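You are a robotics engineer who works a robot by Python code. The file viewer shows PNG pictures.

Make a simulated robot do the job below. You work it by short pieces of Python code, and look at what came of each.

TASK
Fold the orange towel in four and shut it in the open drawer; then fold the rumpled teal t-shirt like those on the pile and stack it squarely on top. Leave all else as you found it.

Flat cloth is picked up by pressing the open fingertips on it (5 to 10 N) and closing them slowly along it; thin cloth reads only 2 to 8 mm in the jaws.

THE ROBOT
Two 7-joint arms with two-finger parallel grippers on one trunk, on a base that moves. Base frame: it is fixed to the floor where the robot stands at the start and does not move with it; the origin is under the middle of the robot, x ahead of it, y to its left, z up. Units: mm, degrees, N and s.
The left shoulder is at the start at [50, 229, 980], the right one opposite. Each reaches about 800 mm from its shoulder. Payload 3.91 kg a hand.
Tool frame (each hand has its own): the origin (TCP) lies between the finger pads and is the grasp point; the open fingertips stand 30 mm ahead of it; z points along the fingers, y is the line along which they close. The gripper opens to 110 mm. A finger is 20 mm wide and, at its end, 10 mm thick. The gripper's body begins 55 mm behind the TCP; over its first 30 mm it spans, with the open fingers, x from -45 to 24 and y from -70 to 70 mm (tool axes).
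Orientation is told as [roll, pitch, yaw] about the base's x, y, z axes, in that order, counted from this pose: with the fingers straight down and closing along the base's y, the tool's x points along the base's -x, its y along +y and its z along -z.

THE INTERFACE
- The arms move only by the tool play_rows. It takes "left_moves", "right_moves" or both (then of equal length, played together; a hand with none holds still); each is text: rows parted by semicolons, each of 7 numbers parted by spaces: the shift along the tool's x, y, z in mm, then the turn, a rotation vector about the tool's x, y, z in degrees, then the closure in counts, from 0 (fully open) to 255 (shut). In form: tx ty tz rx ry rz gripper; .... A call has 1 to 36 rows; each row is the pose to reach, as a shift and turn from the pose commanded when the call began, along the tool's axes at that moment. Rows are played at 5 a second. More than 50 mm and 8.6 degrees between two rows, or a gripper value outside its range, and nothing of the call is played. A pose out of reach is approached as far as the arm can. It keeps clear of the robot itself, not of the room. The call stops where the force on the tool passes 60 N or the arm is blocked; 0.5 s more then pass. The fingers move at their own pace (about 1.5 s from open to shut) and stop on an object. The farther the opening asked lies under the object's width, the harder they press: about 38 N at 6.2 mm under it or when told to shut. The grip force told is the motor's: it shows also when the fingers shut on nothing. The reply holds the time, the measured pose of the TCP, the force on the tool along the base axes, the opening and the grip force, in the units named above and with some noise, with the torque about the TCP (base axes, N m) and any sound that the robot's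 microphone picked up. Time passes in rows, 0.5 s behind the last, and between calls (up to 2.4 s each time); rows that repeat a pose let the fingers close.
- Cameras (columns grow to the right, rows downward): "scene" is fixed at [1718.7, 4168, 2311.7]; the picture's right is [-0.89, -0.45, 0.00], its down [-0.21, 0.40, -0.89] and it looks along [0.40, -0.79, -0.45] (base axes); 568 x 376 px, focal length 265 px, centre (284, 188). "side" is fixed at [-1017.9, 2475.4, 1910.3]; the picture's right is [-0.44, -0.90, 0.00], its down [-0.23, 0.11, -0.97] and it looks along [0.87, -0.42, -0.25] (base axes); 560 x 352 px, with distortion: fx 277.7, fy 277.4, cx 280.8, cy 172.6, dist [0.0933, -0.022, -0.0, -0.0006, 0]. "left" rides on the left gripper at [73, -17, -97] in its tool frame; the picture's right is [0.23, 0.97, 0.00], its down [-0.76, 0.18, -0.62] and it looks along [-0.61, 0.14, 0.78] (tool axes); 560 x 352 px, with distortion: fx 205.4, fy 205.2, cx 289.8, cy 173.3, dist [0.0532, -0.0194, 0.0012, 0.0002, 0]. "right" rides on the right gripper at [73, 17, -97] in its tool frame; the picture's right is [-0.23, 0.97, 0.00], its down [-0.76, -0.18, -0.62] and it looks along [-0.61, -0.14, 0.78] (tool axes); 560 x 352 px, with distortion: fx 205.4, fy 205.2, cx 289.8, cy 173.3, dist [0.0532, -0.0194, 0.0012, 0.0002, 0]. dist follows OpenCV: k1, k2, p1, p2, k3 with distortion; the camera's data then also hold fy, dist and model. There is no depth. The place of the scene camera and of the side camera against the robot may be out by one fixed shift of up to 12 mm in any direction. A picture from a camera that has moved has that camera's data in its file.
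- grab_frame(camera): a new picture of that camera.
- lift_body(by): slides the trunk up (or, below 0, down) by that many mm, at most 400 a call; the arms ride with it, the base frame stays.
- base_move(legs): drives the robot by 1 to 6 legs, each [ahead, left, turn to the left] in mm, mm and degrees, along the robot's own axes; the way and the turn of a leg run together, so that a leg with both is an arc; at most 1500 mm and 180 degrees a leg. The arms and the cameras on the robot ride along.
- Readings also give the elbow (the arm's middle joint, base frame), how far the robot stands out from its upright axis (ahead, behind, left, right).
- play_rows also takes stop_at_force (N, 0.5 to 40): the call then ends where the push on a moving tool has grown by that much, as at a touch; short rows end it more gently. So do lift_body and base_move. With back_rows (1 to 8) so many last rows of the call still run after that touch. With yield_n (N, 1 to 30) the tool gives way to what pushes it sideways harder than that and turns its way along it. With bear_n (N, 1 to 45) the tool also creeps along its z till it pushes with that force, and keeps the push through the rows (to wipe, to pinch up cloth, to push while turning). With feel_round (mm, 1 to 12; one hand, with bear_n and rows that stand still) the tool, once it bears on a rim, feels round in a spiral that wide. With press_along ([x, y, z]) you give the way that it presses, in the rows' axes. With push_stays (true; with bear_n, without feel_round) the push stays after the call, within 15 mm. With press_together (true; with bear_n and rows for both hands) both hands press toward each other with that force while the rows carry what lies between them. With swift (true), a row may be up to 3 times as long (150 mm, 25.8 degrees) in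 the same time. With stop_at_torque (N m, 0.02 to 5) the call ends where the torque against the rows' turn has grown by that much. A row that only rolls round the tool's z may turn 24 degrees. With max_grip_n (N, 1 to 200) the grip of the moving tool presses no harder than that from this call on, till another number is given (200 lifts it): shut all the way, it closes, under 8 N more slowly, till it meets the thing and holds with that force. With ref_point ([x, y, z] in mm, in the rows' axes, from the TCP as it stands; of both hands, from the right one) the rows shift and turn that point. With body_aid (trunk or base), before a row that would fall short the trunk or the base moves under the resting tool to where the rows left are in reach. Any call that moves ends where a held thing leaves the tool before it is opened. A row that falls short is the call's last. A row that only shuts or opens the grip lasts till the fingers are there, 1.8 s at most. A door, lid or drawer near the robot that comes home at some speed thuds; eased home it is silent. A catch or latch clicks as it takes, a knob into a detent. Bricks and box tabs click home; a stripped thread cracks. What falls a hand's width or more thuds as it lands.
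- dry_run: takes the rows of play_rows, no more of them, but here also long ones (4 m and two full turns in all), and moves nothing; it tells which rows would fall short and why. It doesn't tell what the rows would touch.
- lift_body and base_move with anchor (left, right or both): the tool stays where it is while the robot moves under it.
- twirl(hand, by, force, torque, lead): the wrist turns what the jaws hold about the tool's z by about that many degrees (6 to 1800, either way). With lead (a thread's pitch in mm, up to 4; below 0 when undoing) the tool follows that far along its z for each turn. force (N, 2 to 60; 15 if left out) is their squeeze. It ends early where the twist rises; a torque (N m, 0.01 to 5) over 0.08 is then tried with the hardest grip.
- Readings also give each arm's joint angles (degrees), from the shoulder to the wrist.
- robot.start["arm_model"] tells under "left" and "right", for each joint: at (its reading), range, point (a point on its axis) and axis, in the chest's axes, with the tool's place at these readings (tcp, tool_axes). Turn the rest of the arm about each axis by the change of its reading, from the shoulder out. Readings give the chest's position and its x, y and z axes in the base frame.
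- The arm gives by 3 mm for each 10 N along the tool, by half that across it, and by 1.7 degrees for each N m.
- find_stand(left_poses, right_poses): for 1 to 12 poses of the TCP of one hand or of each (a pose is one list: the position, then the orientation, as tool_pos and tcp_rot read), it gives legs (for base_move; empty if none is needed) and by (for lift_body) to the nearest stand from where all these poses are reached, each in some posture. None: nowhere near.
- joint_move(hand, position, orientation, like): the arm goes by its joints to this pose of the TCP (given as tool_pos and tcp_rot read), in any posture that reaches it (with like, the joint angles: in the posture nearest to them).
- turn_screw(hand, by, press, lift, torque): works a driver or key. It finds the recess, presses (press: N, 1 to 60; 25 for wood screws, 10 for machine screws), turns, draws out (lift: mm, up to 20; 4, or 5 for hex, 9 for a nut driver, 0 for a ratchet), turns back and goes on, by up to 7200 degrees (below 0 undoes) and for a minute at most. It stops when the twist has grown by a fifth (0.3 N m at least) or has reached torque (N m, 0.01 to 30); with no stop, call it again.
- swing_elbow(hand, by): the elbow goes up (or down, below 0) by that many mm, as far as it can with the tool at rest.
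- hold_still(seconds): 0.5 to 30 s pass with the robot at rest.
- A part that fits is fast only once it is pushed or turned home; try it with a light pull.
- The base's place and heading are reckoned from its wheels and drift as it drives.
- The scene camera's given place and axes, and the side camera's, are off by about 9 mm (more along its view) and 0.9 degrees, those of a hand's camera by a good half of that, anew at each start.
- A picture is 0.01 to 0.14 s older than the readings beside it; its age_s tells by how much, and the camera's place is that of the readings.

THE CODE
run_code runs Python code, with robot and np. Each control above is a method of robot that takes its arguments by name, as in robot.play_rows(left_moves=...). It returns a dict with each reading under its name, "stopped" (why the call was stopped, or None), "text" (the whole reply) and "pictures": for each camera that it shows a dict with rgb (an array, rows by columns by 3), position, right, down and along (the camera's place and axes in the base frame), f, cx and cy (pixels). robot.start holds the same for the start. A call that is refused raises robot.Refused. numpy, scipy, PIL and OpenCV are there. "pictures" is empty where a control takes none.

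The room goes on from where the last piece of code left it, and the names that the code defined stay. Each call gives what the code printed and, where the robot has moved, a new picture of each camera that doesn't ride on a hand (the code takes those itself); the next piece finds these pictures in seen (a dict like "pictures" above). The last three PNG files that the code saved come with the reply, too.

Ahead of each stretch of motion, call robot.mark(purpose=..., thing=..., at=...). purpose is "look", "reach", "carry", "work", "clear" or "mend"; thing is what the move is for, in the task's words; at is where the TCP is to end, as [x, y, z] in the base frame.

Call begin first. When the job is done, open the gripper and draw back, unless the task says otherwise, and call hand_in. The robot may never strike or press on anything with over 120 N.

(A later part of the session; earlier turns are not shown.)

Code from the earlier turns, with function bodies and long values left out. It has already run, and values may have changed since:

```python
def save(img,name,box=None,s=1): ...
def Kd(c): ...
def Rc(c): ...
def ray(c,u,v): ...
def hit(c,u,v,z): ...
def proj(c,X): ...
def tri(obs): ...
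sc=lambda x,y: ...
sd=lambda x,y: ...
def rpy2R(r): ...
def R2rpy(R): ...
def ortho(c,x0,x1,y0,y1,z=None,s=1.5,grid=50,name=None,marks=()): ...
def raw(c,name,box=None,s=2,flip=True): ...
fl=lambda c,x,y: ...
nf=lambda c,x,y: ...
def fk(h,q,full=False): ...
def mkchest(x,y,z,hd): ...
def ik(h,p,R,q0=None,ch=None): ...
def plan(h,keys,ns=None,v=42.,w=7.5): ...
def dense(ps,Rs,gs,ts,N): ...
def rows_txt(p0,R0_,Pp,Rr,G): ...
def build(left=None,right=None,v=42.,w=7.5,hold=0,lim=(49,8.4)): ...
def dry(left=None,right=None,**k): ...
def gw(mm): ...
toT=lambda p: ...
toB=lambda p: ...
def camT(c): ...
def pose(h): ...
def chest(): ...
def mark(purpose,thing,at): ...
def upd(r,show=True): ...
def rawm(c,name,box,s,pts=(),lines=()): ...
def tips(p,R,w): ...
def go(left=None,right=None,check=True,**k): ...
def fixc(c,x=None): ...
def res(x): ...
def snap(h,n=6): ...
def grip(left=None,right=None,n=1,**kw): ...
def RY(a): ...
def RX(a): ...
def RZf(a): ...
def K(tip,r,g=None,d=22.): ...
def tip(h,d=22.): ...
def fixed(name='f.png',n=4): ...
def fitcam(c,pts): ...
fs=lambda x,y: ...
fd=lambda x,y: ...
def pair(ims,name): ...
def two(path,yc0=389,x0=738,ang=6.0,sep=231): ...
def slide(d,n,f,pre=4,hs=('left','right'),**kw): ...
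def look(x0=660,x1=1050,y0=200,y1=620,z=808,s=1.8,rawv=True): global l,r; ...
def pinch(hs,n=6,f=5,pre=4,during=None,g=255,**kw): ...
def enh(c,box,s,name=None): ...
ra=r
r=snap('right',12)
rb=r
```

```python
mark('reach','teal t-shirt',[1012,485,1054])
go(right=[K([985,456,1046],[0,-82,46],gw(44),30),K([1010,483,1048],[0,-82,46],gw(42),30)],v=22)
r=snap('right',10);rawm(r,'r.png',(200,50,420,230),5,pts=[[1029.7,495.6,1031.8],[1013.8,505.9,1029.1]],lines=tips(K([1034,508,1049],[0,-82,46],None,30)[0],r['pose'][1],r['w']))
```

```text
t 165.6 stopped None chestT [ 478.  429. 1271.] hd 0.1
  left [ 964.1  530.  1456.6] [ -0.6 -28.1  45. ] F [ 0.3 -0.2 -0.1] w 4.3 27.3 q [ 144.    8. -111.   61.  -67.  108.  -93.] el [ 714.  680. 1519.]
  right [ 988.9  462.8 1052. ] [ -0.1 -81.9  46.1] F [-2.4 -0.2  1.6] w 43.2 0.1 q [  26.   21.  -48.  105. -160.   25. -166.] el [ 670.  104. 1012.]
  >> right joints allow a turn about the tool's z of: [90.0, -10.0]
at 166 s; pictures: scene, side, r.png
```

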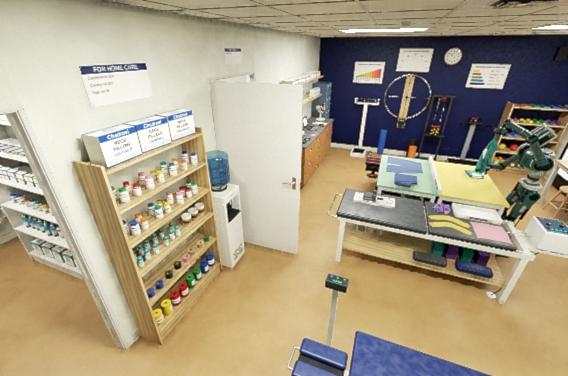

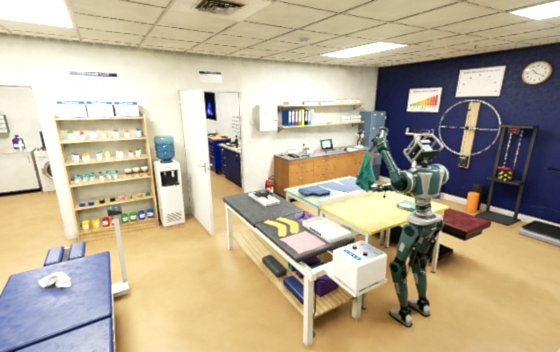

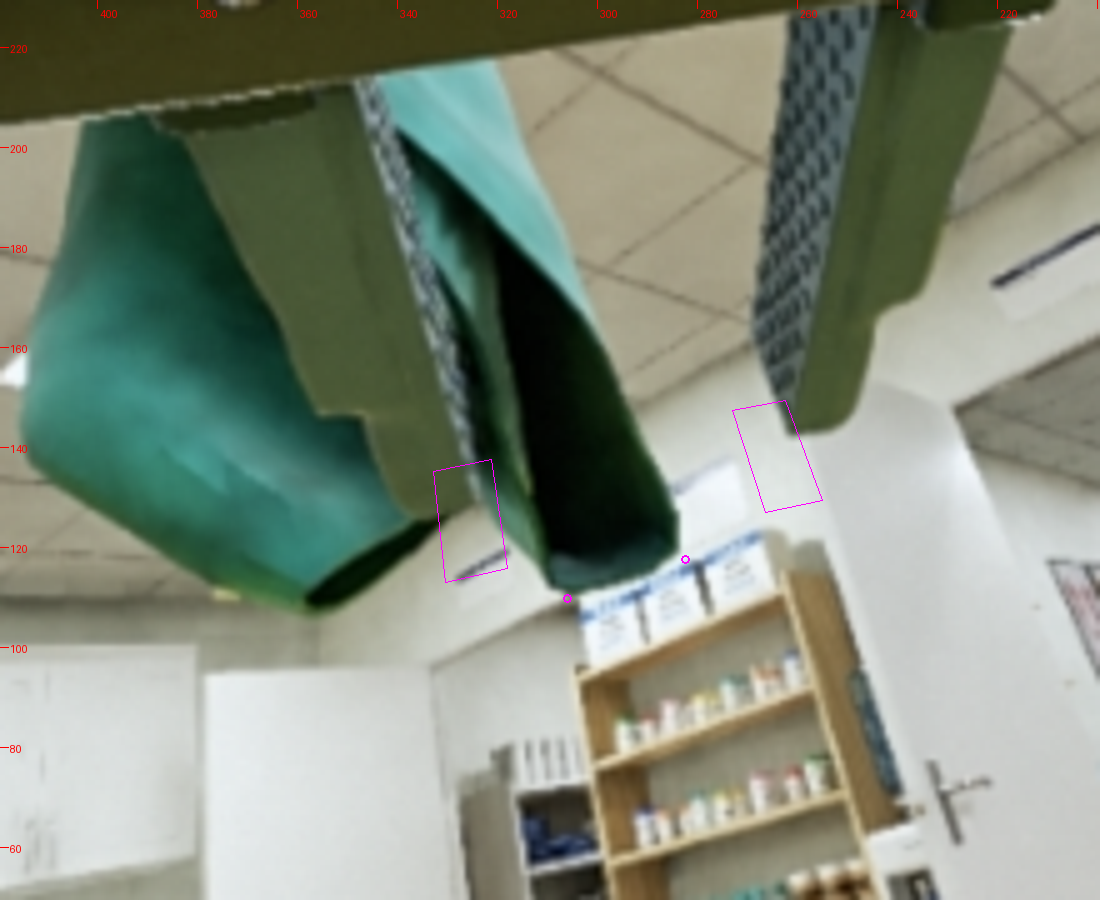

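```python
go(right=[K([1012,491,1048],[0,-82,46],gw(42),30),K([1030,510,1049],[0,-82,46],gw(42),30)],v=14)
grip(right=255)
r=snap('right',10);raw(r,'r.png',(200,50,420,230),5)
```

```text
t 166.7 stopped None chestT [ 478.  429. 1271.] hd 0.1
  left [ 964.1  530.1 1456.6] [ -0.6 -28.   45. ] F [-0.  -0.3 -0.7] w 4.3 27.3 q [ 144.    8. -111.   61.  -67.  108.  -93.] el [ 714.  680. 1519.]
  right [1009.5  487.8 1053.1] [  0.  -81.9  46. ] F [-2.4  0.   1.6] w 43.2 0.1 q [  30.   16.  -49.   99. -160.   25. -166.] el [ 689.  129. 1015.]
  >> right joints allow a turn about the tool's z of: [80.0, -10.0]
t 167.9 stopped None chestT [ 478.  429. 1271.] hd 0.1
  left [ 964.   530.  1456.6] [ -0.6 -28.   45. ] F [ 0.1 -0.2 -0.6] w 4.3 27.5 q [ 144.    8. -111.   61.  -67.  108.  -93.] el [ 714.  680. 1519.]
  right [1009.9  487.8 1053.2] [  0.  -81.8  46. ] F [-2.4  0.   1.5] w 2.5 38.2 q [  30.   16.  -49.   99. -160.   25. -166.] el [ 689.  129. 1015.]
  >> right joints allow a turn about the tool's z of: [80.0, -10.0]
at 169 s; pictures: scene, side, r.png
```

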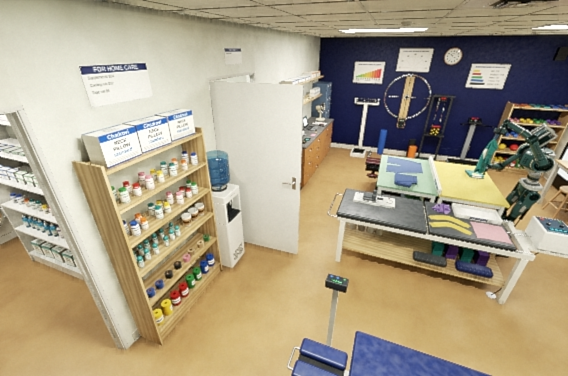

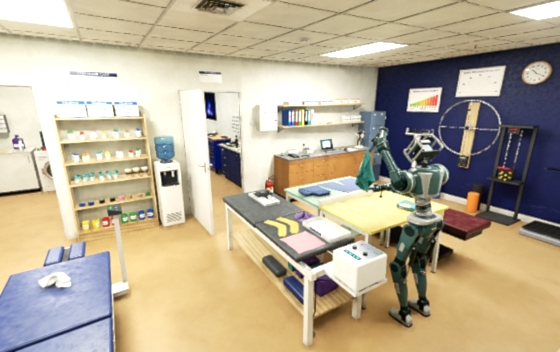

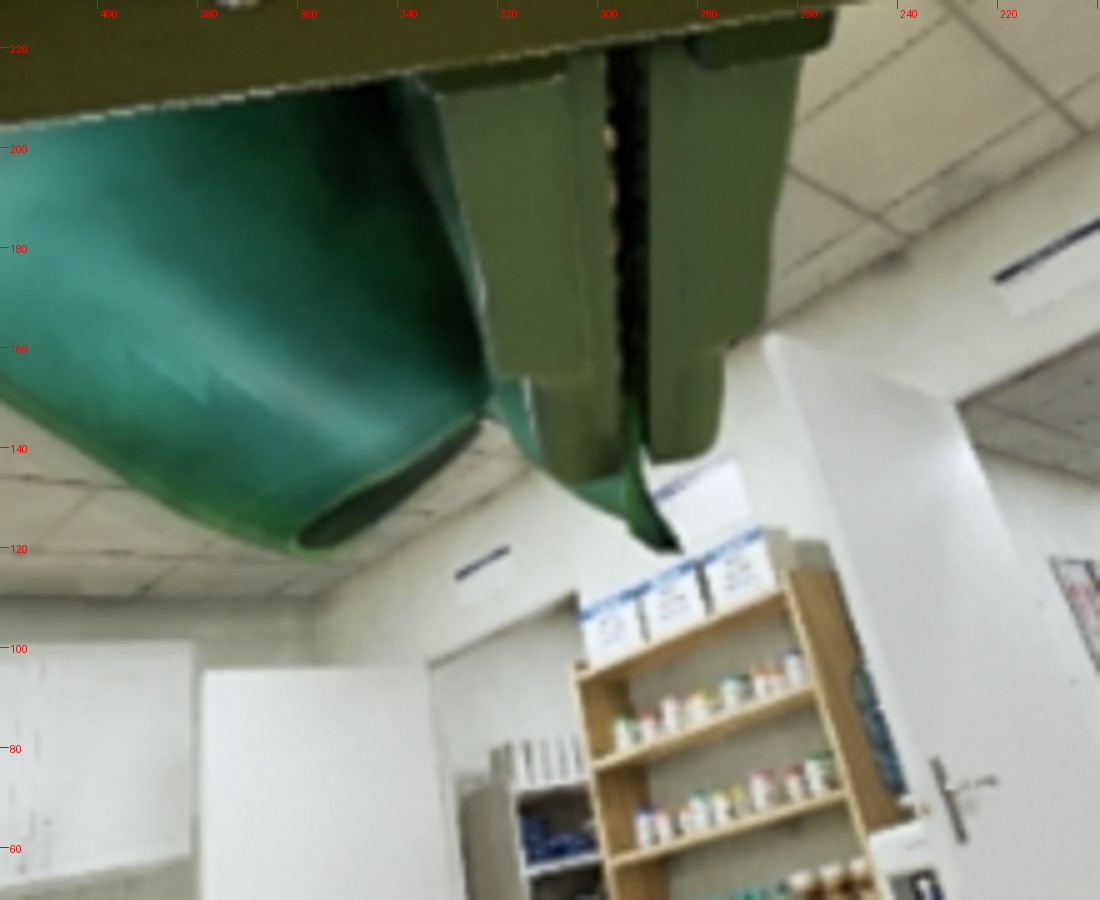

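```python
mark('work','teal t-shirt',[915,300,1280])
go([K([950,600,1370],[0,-28,15],None,30),K([920,630,1220],[0,-28,-20],None,30)],[K([985,380,1120],[0,-58,44],None,30),K([930,310,1280],[0,-35,38],None,30)],v=30)
fixed();l=snap('left');r=snap('right');raw(l,'l.png');raw(r,'r.png')
```

```text
t 172.6 stopped None chestT [ 478.  429. 1269.] hd 0.1
  left [ 906.1  634.9 1247.6] [ -0.  -28.  -19.9] F [ 0.1 -0.4 -0.6] w 4.0 27.2 q [ 134.   59. -111.  122.  -81.   73. -138.] el [ 657.  915. 1386.]
  right [ 915.8  298.3 1303.4] [  0.5 -35.1  38. ] F [-1.1  0.5  0.5] w 2.5 37.9 q [  86.   41.  -44.  116.  -95.  101. -148.] el [ 772.    8. 1264.]
  >> left joints allow a turn about the tool's z of: [30.0, -310.0] | right joints allow a turn about the tool's z of: [320.0, -20.0]
at 174 s; pictures: scene, side, f.png, l.png, r.png
```

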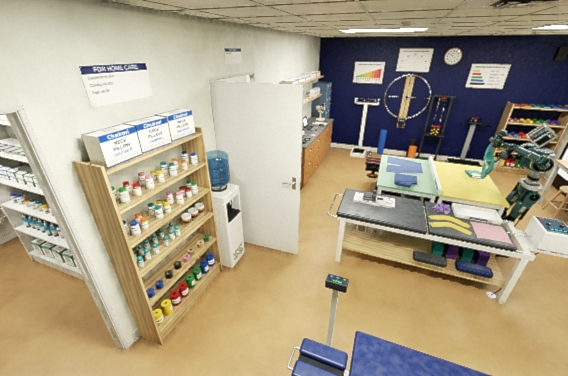

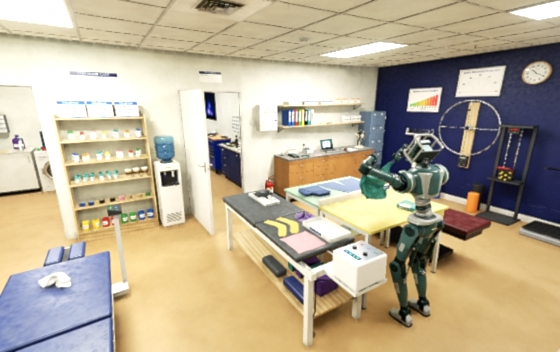

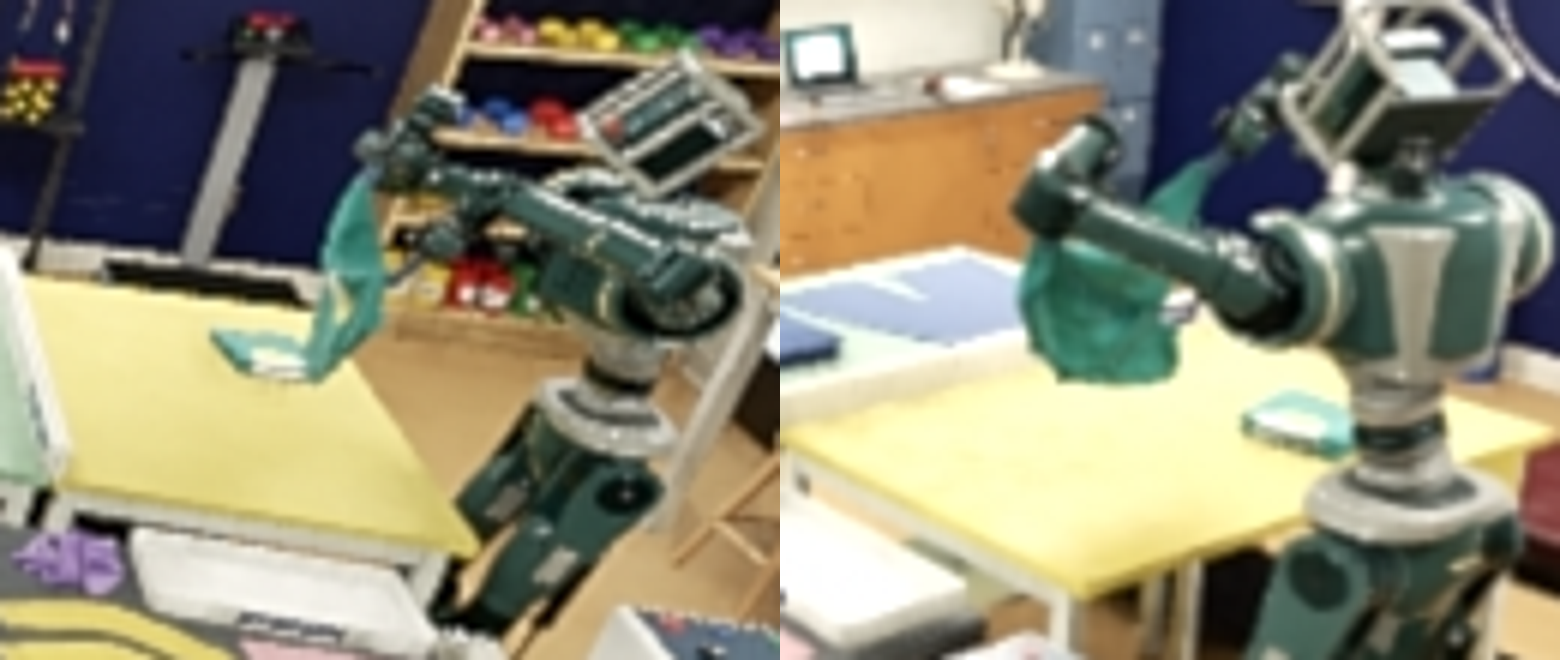

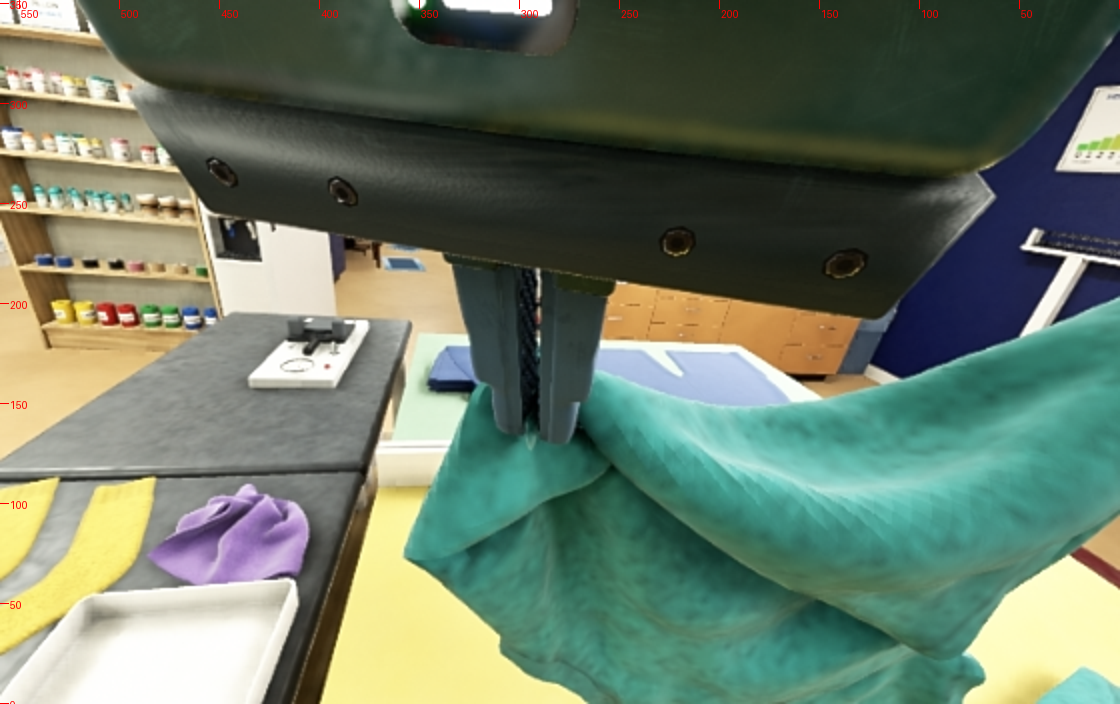

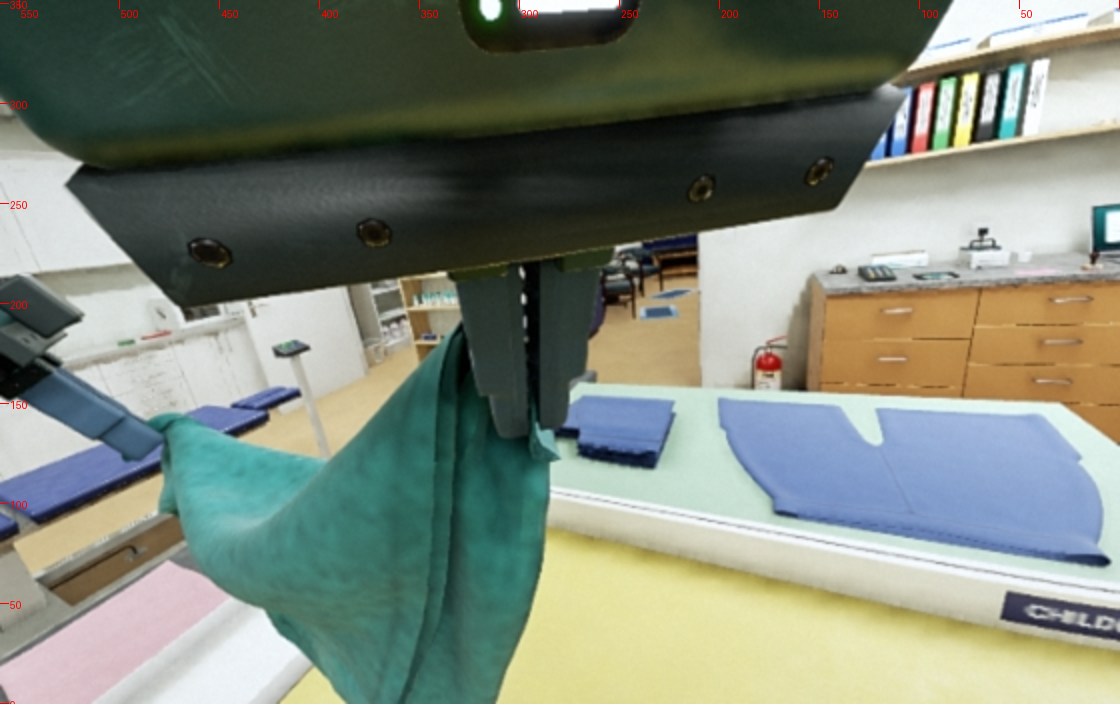

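```python
mark('work','teal t-shirt',[925,370,1440])
go([K([915,540,1130],[0,-35,-28],None,30)],[K([945,370,1410],[0,-35,38],None,30)],v=30)
mark('reach','teal t-shirt',[820,580,1120])
go([K([912,542,1128],[0,-35,-28],gw(30),30),K([860,570,1130],[0,-45,-35],gw(70),30),K([835,560,1115],[0,-62,-50],gw(100),30)],v=20)
fixed();l=snap('left',10);r=snap('right');raw(l,'l.png');raw(r,'r.png')
```

```text
t 176.1 stopped None chestT [ 478.  429. 1270.] hd 0.1
  left [ 899.   548.2 1153.7] [ -0.1 -34.7 -27.8] F [ 0.2 -0.7  0. ] w 4.0 26.8 q [ 121.   49. -115.  132. -106.   56. -118.] el [ 718.  880. 1376.]
  right [ 931.6  359.4 1434.6] [ -0.4 -35.2  38.1] F [-1.   0.1  0.3] w 2.5 38.3 q [ 113.   27.  -58.   90.  -86.  101. -149.] el [ 786.   75. 1391.]
  >> left joints allow a turn about the tool's z of: [60.0, -300.0] | right joints allow a turn about the tool's z of: [320.0, -20.0]
Traceback (most recent call last):
  File "code68", line 5, in <module>
    go([K([912,542,1128],[0,-35,-28],gw(30),30),K([860,570,1130],[0,-45,-35],gw(70),30),K([835,560,1115],[0,-62,-50],gw(100),30)],v=20)
    ~~^^^^^^^^^^^^^^^^^^^^^^^^^^^^^^^^^^^^^^^^^^^^^^^^^^^^^^^^^^^^^^^^^^^^^^^^^^^^^^^^^^^^^^^^^^^^^^^^^^^^^^^^^^^^^^^^^^^^^^^^^^^^^^^^^
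  File "code14", line 18, in go
    if 'fall short' in r['text'] and 'no row' not in r['text']: raise RuntimeError('dry: '+r['text'])
                                                                ^^^^^^^^^^^^^^^^^^^^^^^^^^^^^^^^^^^^^
RuntimeError: dry: left hand would fall short: row 4, 5, 6, 7, 8 (row 4: joint 4 at its end (1 is at the shoulder); short by 15.0 mm and 3.0 degrees; the last pose is in reach with the trunk moved by -200.0 mm; with body_aid the robot looks for a place from which the rows are in reach)
at 177 s; pictures: scene, side
```

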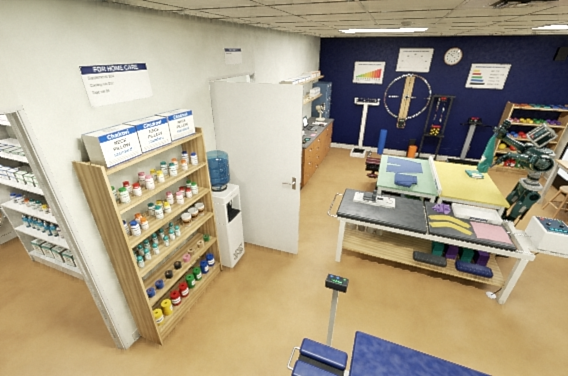

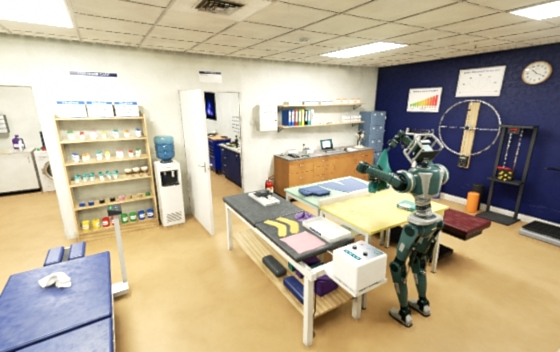

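```python
go([K([914,541,1129],[0,-35,-28],gw(30),30),K([895,575,1135],[0,-45,-38],gw(70),30),K([885,570,1140],[0,-56,-46],gw(100),30)],[K([947,371,1410],[0,-35,38],None,30),K([975,380,1410],[0,-37,38],None,30),K([1000,390,1410],[0,-40,38],None,30)],v=18)
fixed();l=snap('left',10);r=snap('right');raw(l,'l.png');raw(r,'r.png')
```

```text
t 180.5 stopped None chestT [ 478.  429. 1270.] hd 0.1
  left [ 868.1  588.2 1157.2] [  0.4 -56.2 -46.2] F [-0.1 -0.4 -0.4] w 100.4 0.1 q [ 117.   78. -120.  143. -118.   32. -146.] el [ 605.  958. 1298.]
  right [ 983.6  378.1 1433.5] [  0.1 -39.8  37.9] F [-1.2  0.3  0.5] w 2.5 38.2 q [ 111.   23.  -60.   82.  -92.   94. -155.] el [ 796.   94. 1385.]
  >> left joints allow a turn about the tool's z of: [30.0, -320.0] | right joints allow a turn about the tool's z of: [330.0, -10.0]
at 185 s; pictures: scene, side, f.png, l.png, r.png
```

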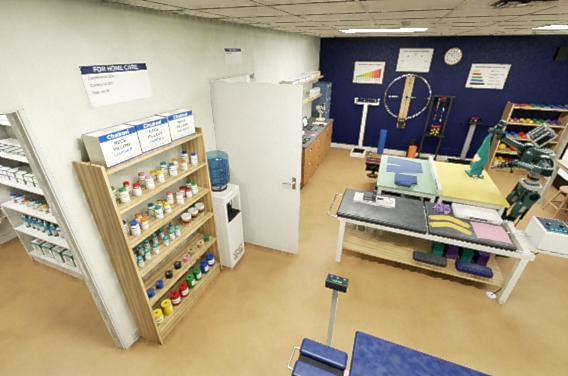

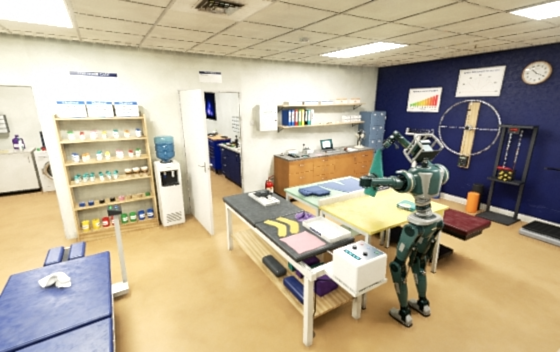

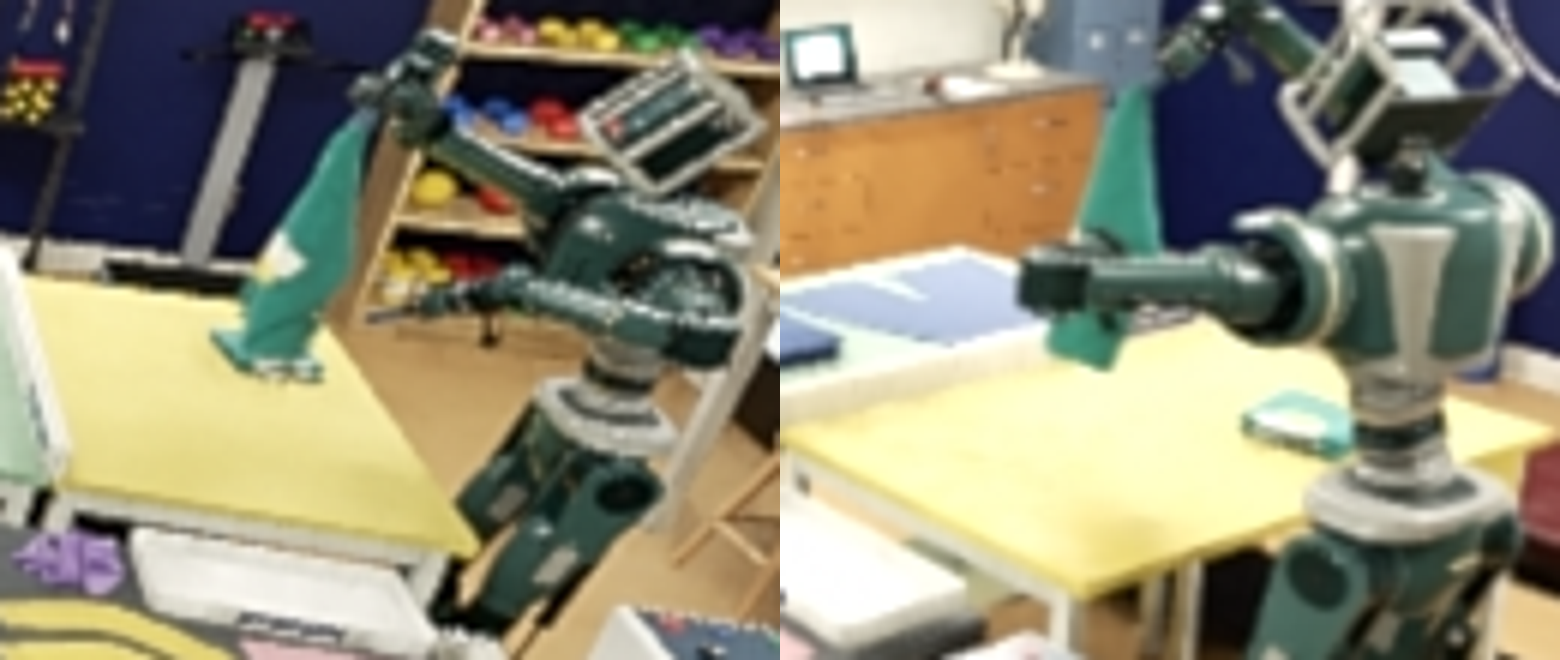

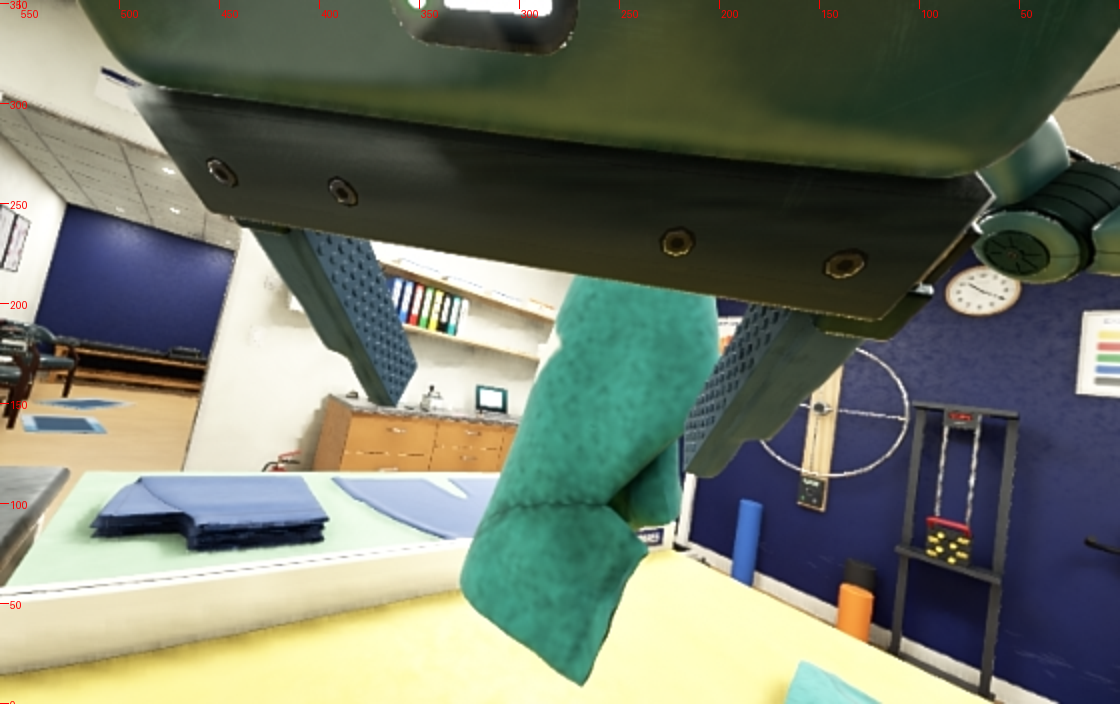

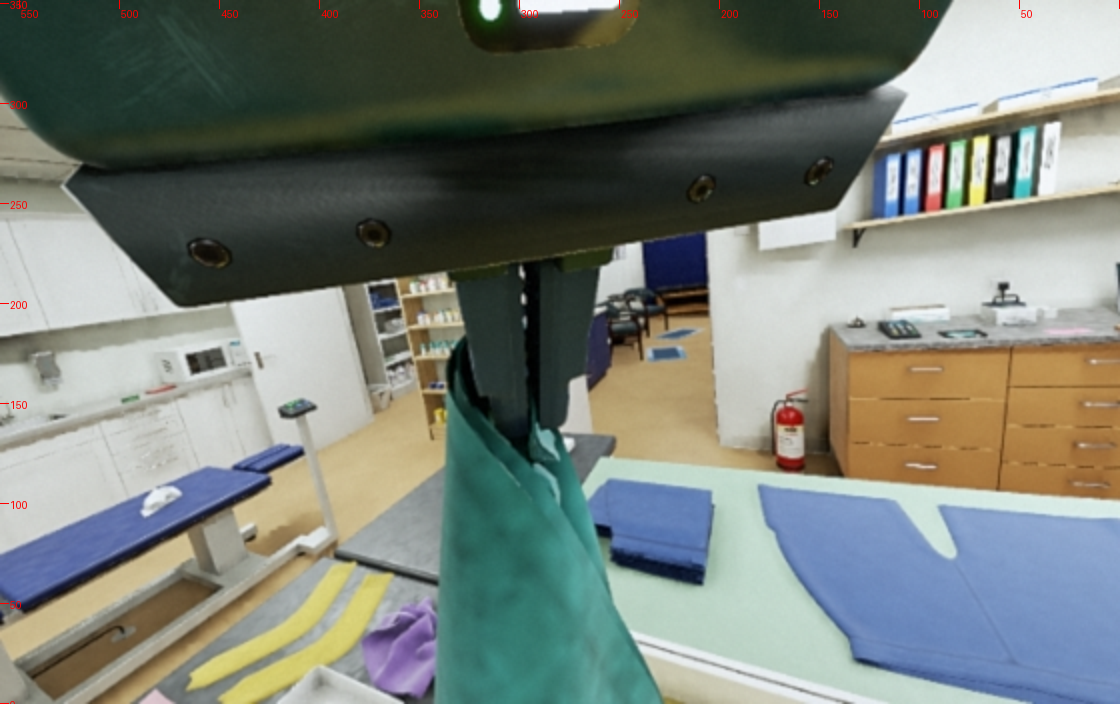

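```python
print(tri([fl(l,583,683),fd(1105,370)]))
mark('work','teal t-shirt',[960,385,1405])
kr=[K([985,385,1395],[0,-30,0],None,30),K([970,380,1380],[0,-18,-58],None,30)]
rr=dry(right=kr)
if 'every row' in rr['text']:
    go(right=kr,v=20,w=6.5)
    fixed();l=snap('left',10);r=snap('right');raw(l,'l.png');raw(r,'r.png')
```

```text
(array([929.5, 469.2, 995.1]), [np.float64(0.5), np.float64(0.5)])
dry 15 every row is in reach
t 189.0 stopped None chestT [ 478.  429. 1270.] hd 0.1
  left [ 868.3  588.2 1157.2] [  0.5 -56.2 -46.2] F [-0.4 -0.5 -0.2] w 100.4 0.1 q [ 117.   78. -120.  143. -118.   32. -146.] el [ 606.  957. 1298.]
  right [ 965.5  388.4 1408. ] [  0.  -18.  -58.1] F [-0.2  0.2 -0.6] w 2.5 38.0 q [ 138.   -2. -111.   51.  -59.  110.  -77.] el [ 743.  227. 1493.]
  >> right joints allow a turn about the tool's z of: [260.0, -90.0]
at 191 s; pictures: scene, side, f.png, l.png, r.png
```

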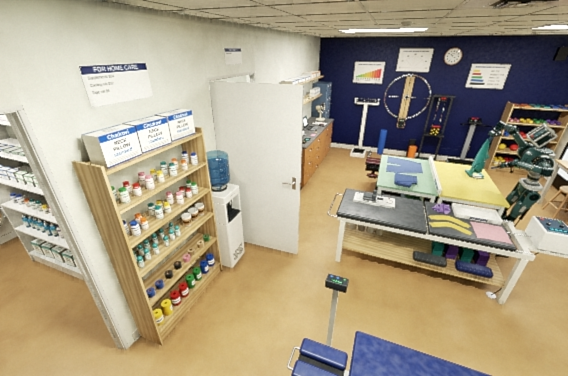

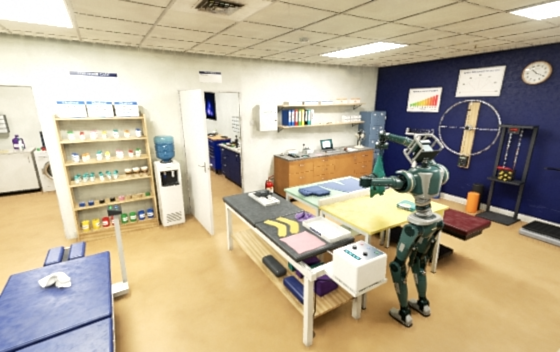

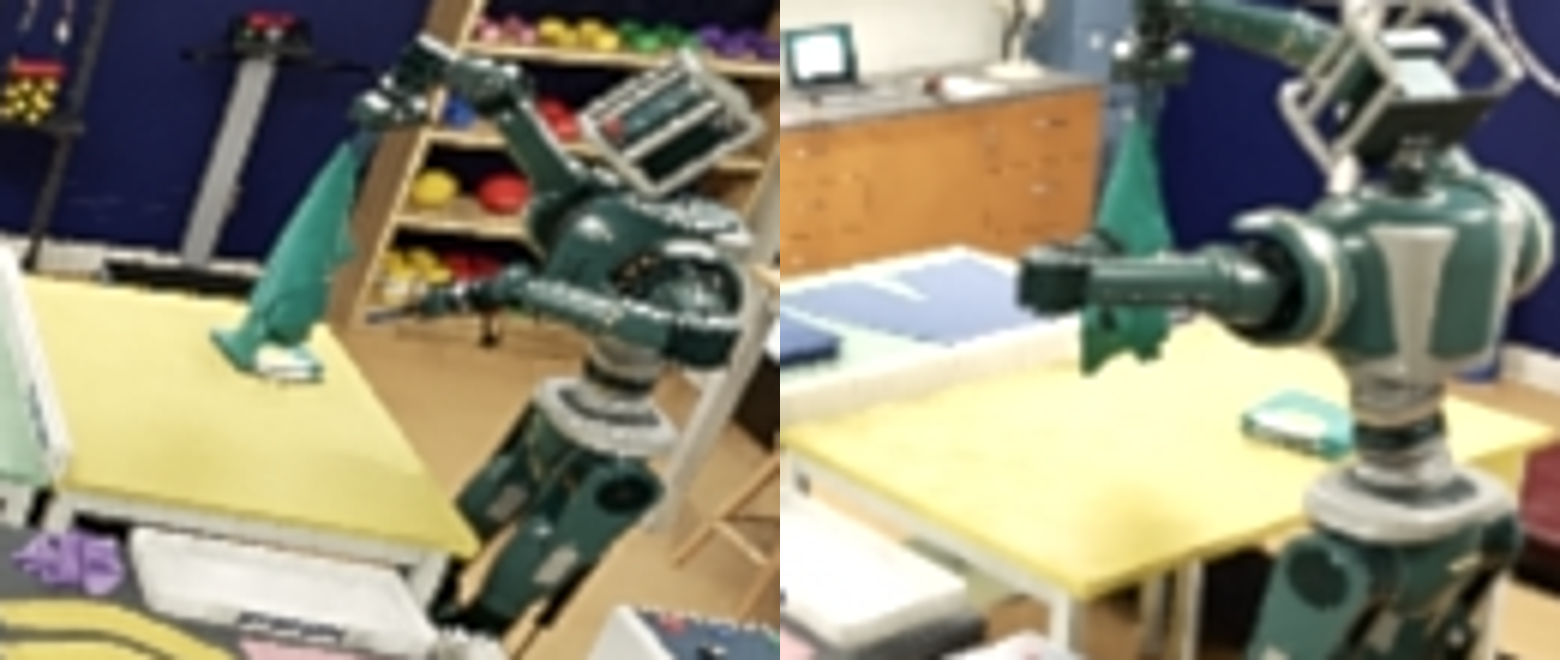

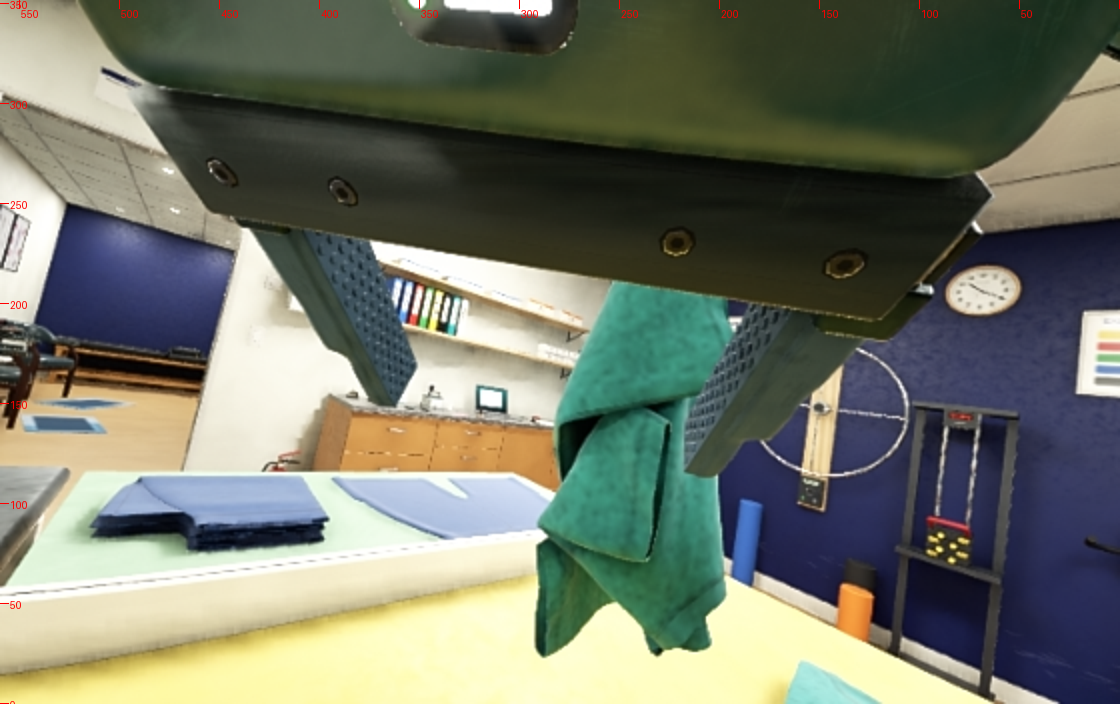

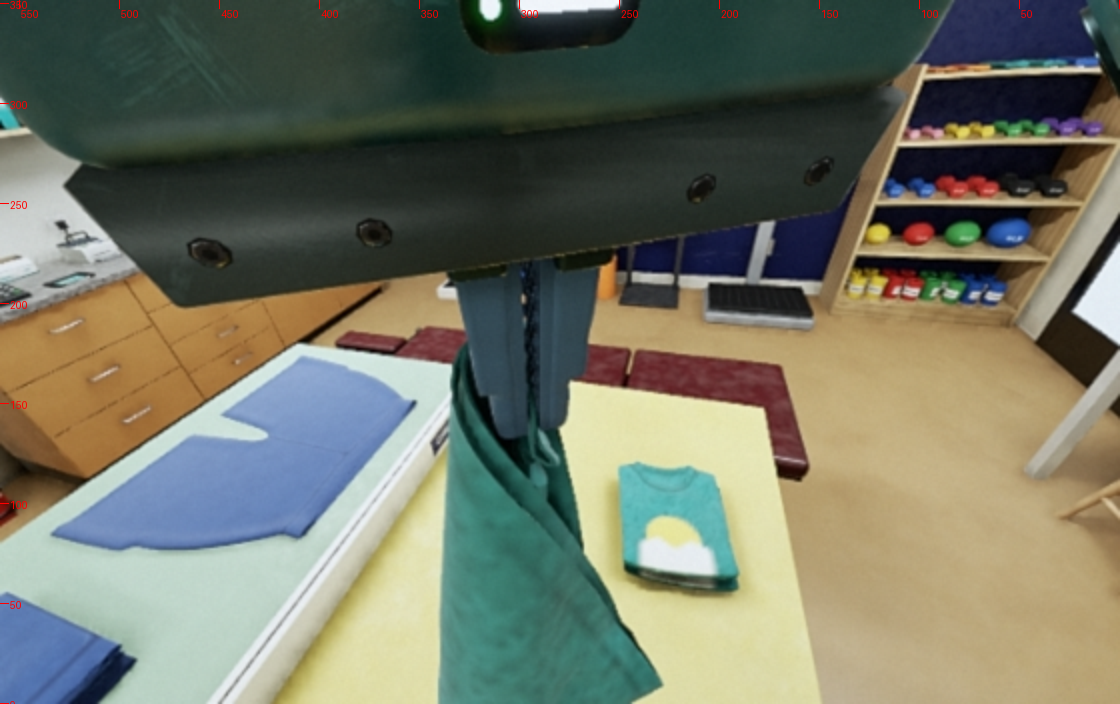

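```python
print(tri([fl(r,661,686),fs(352,258)]),tri([fl(r,661,686),fl(l,733,335)]),tri([fl(r,661,686),fd(1172,243)]))
l=snap('left',16);r=snap('right',16);lb=l;rb=r
pair([raw(l,None,(180,15,300,215),5),enh(l,(180,15,300,215),5)],'l.png');pair([raw(r,None,(215,0,350,190),5),enh(r,(215,0,350,190),5)],'r.png')
```

```text
(array([ 914.9,  377.6, 1187.9]), [np.float64(5.2), np.float64(5.2)]) (array([ 915.1,  389.3, 1210. ]), [np.float64(4.5), np.float64(4.5)]) (array([ 905.9,  378.2, 1197.6]), [np.float64(6.2), np.float64(6.2)])
at 191 s; pictures: l.png, r.png
```

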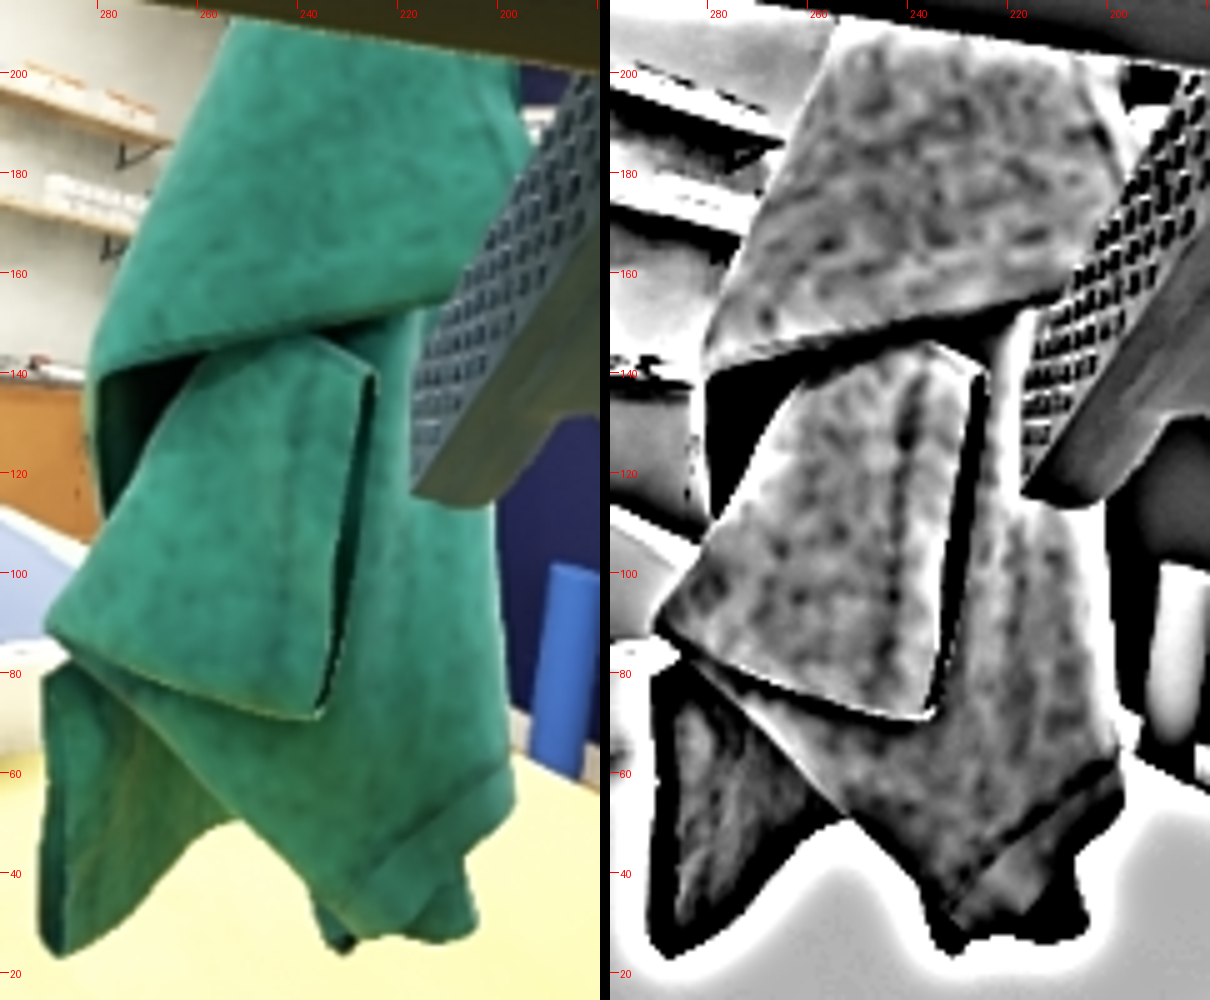

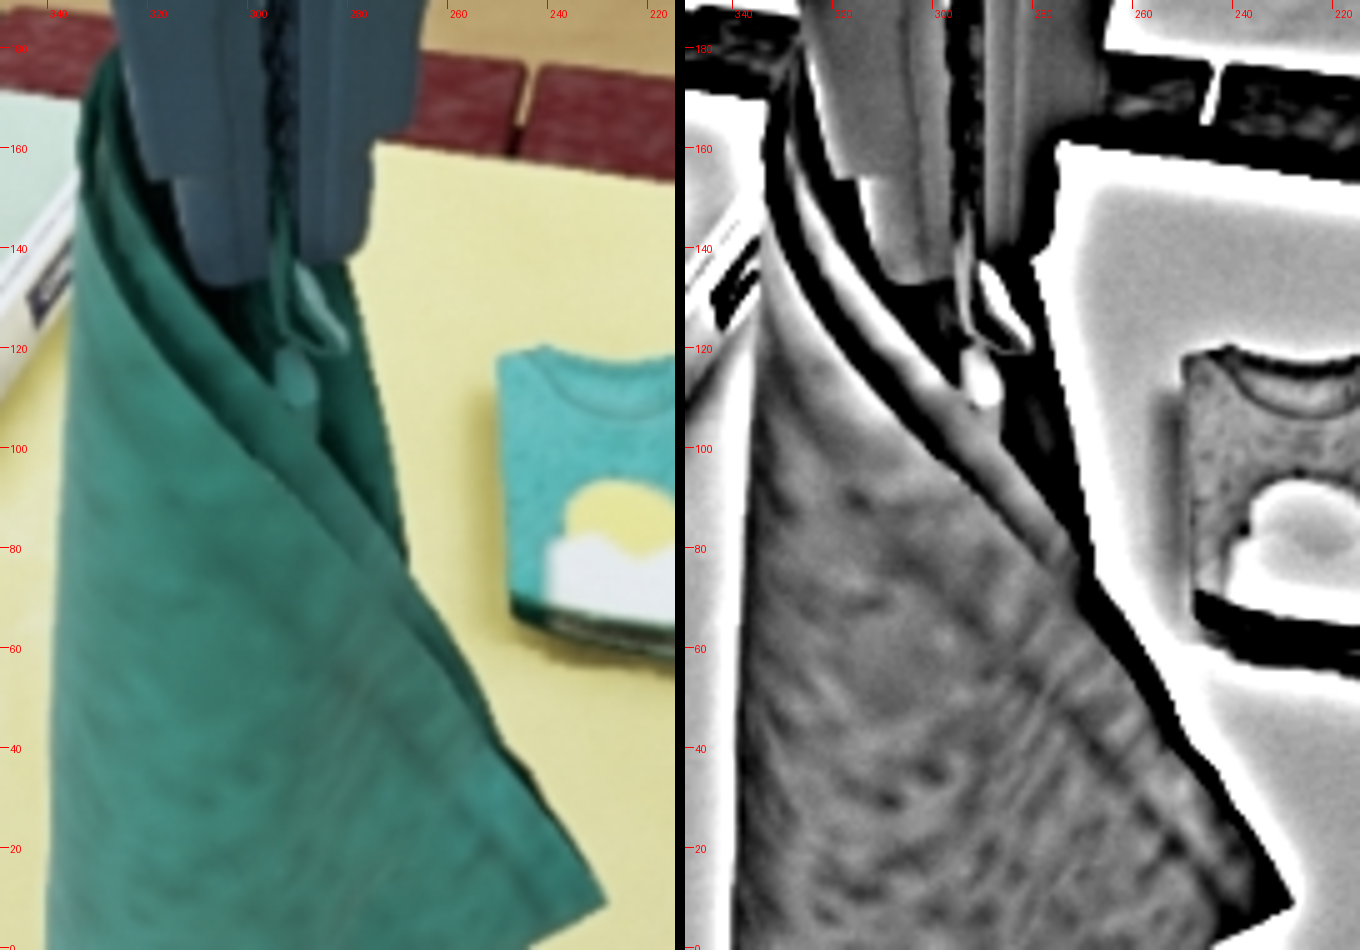

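```python
mark('work','teal t-shirt',[985,385,1385])
kr=[K([985,385,1365],[0,0,-100],None,30),K([995,385,1360],[0,18,-148],None,30)]
kl=[K([880,565,1150],[0,-60,-47],gw(100),30),K([878,560,1160],[0,-63,-48],gw(100),30)]
rr=dry(kl,kr)
if 'fall short' in rr['text']: kl=None; rr=dry(kl,kr)
if 'every row' in rr['text']:
    go(kl,kr,v=20,w=6.5)
    fixed();l=snap('left',10);r=snap('right');raw(l,'l.png');raw(r,'r.png')
```

```text
dry 14 every row is in reach
t 194.3 stopped None chestT [ 478.  429. 1270.] hd 0.1
  left [ 862.4  580.6 1173.1] [ -0.5 -62.9 -47.7] F [-0.1 -0.2 -0.3] w 100.4 0.0 q [ 115.   81. -119.  144. -121.   25. -146.] el [ 593.  962. 1290.]
  right [ 987.1  379.9 1388.3] [   0.    18.1 -148.1] F [-0.5  0.2 -0.2] w 2.5 38.0 q [ 142.   13. -118.   68.  -44.   82.   14.] el [ 724.  147. 1505.]
  >> left joints allow a turn about the tool's z of: [0.0, 0.0] | right joints allow a turn about the tool's z of: [170.0, -190.0]
at 195 s; pictures: scene, side, f.png, l.png, r.png
```

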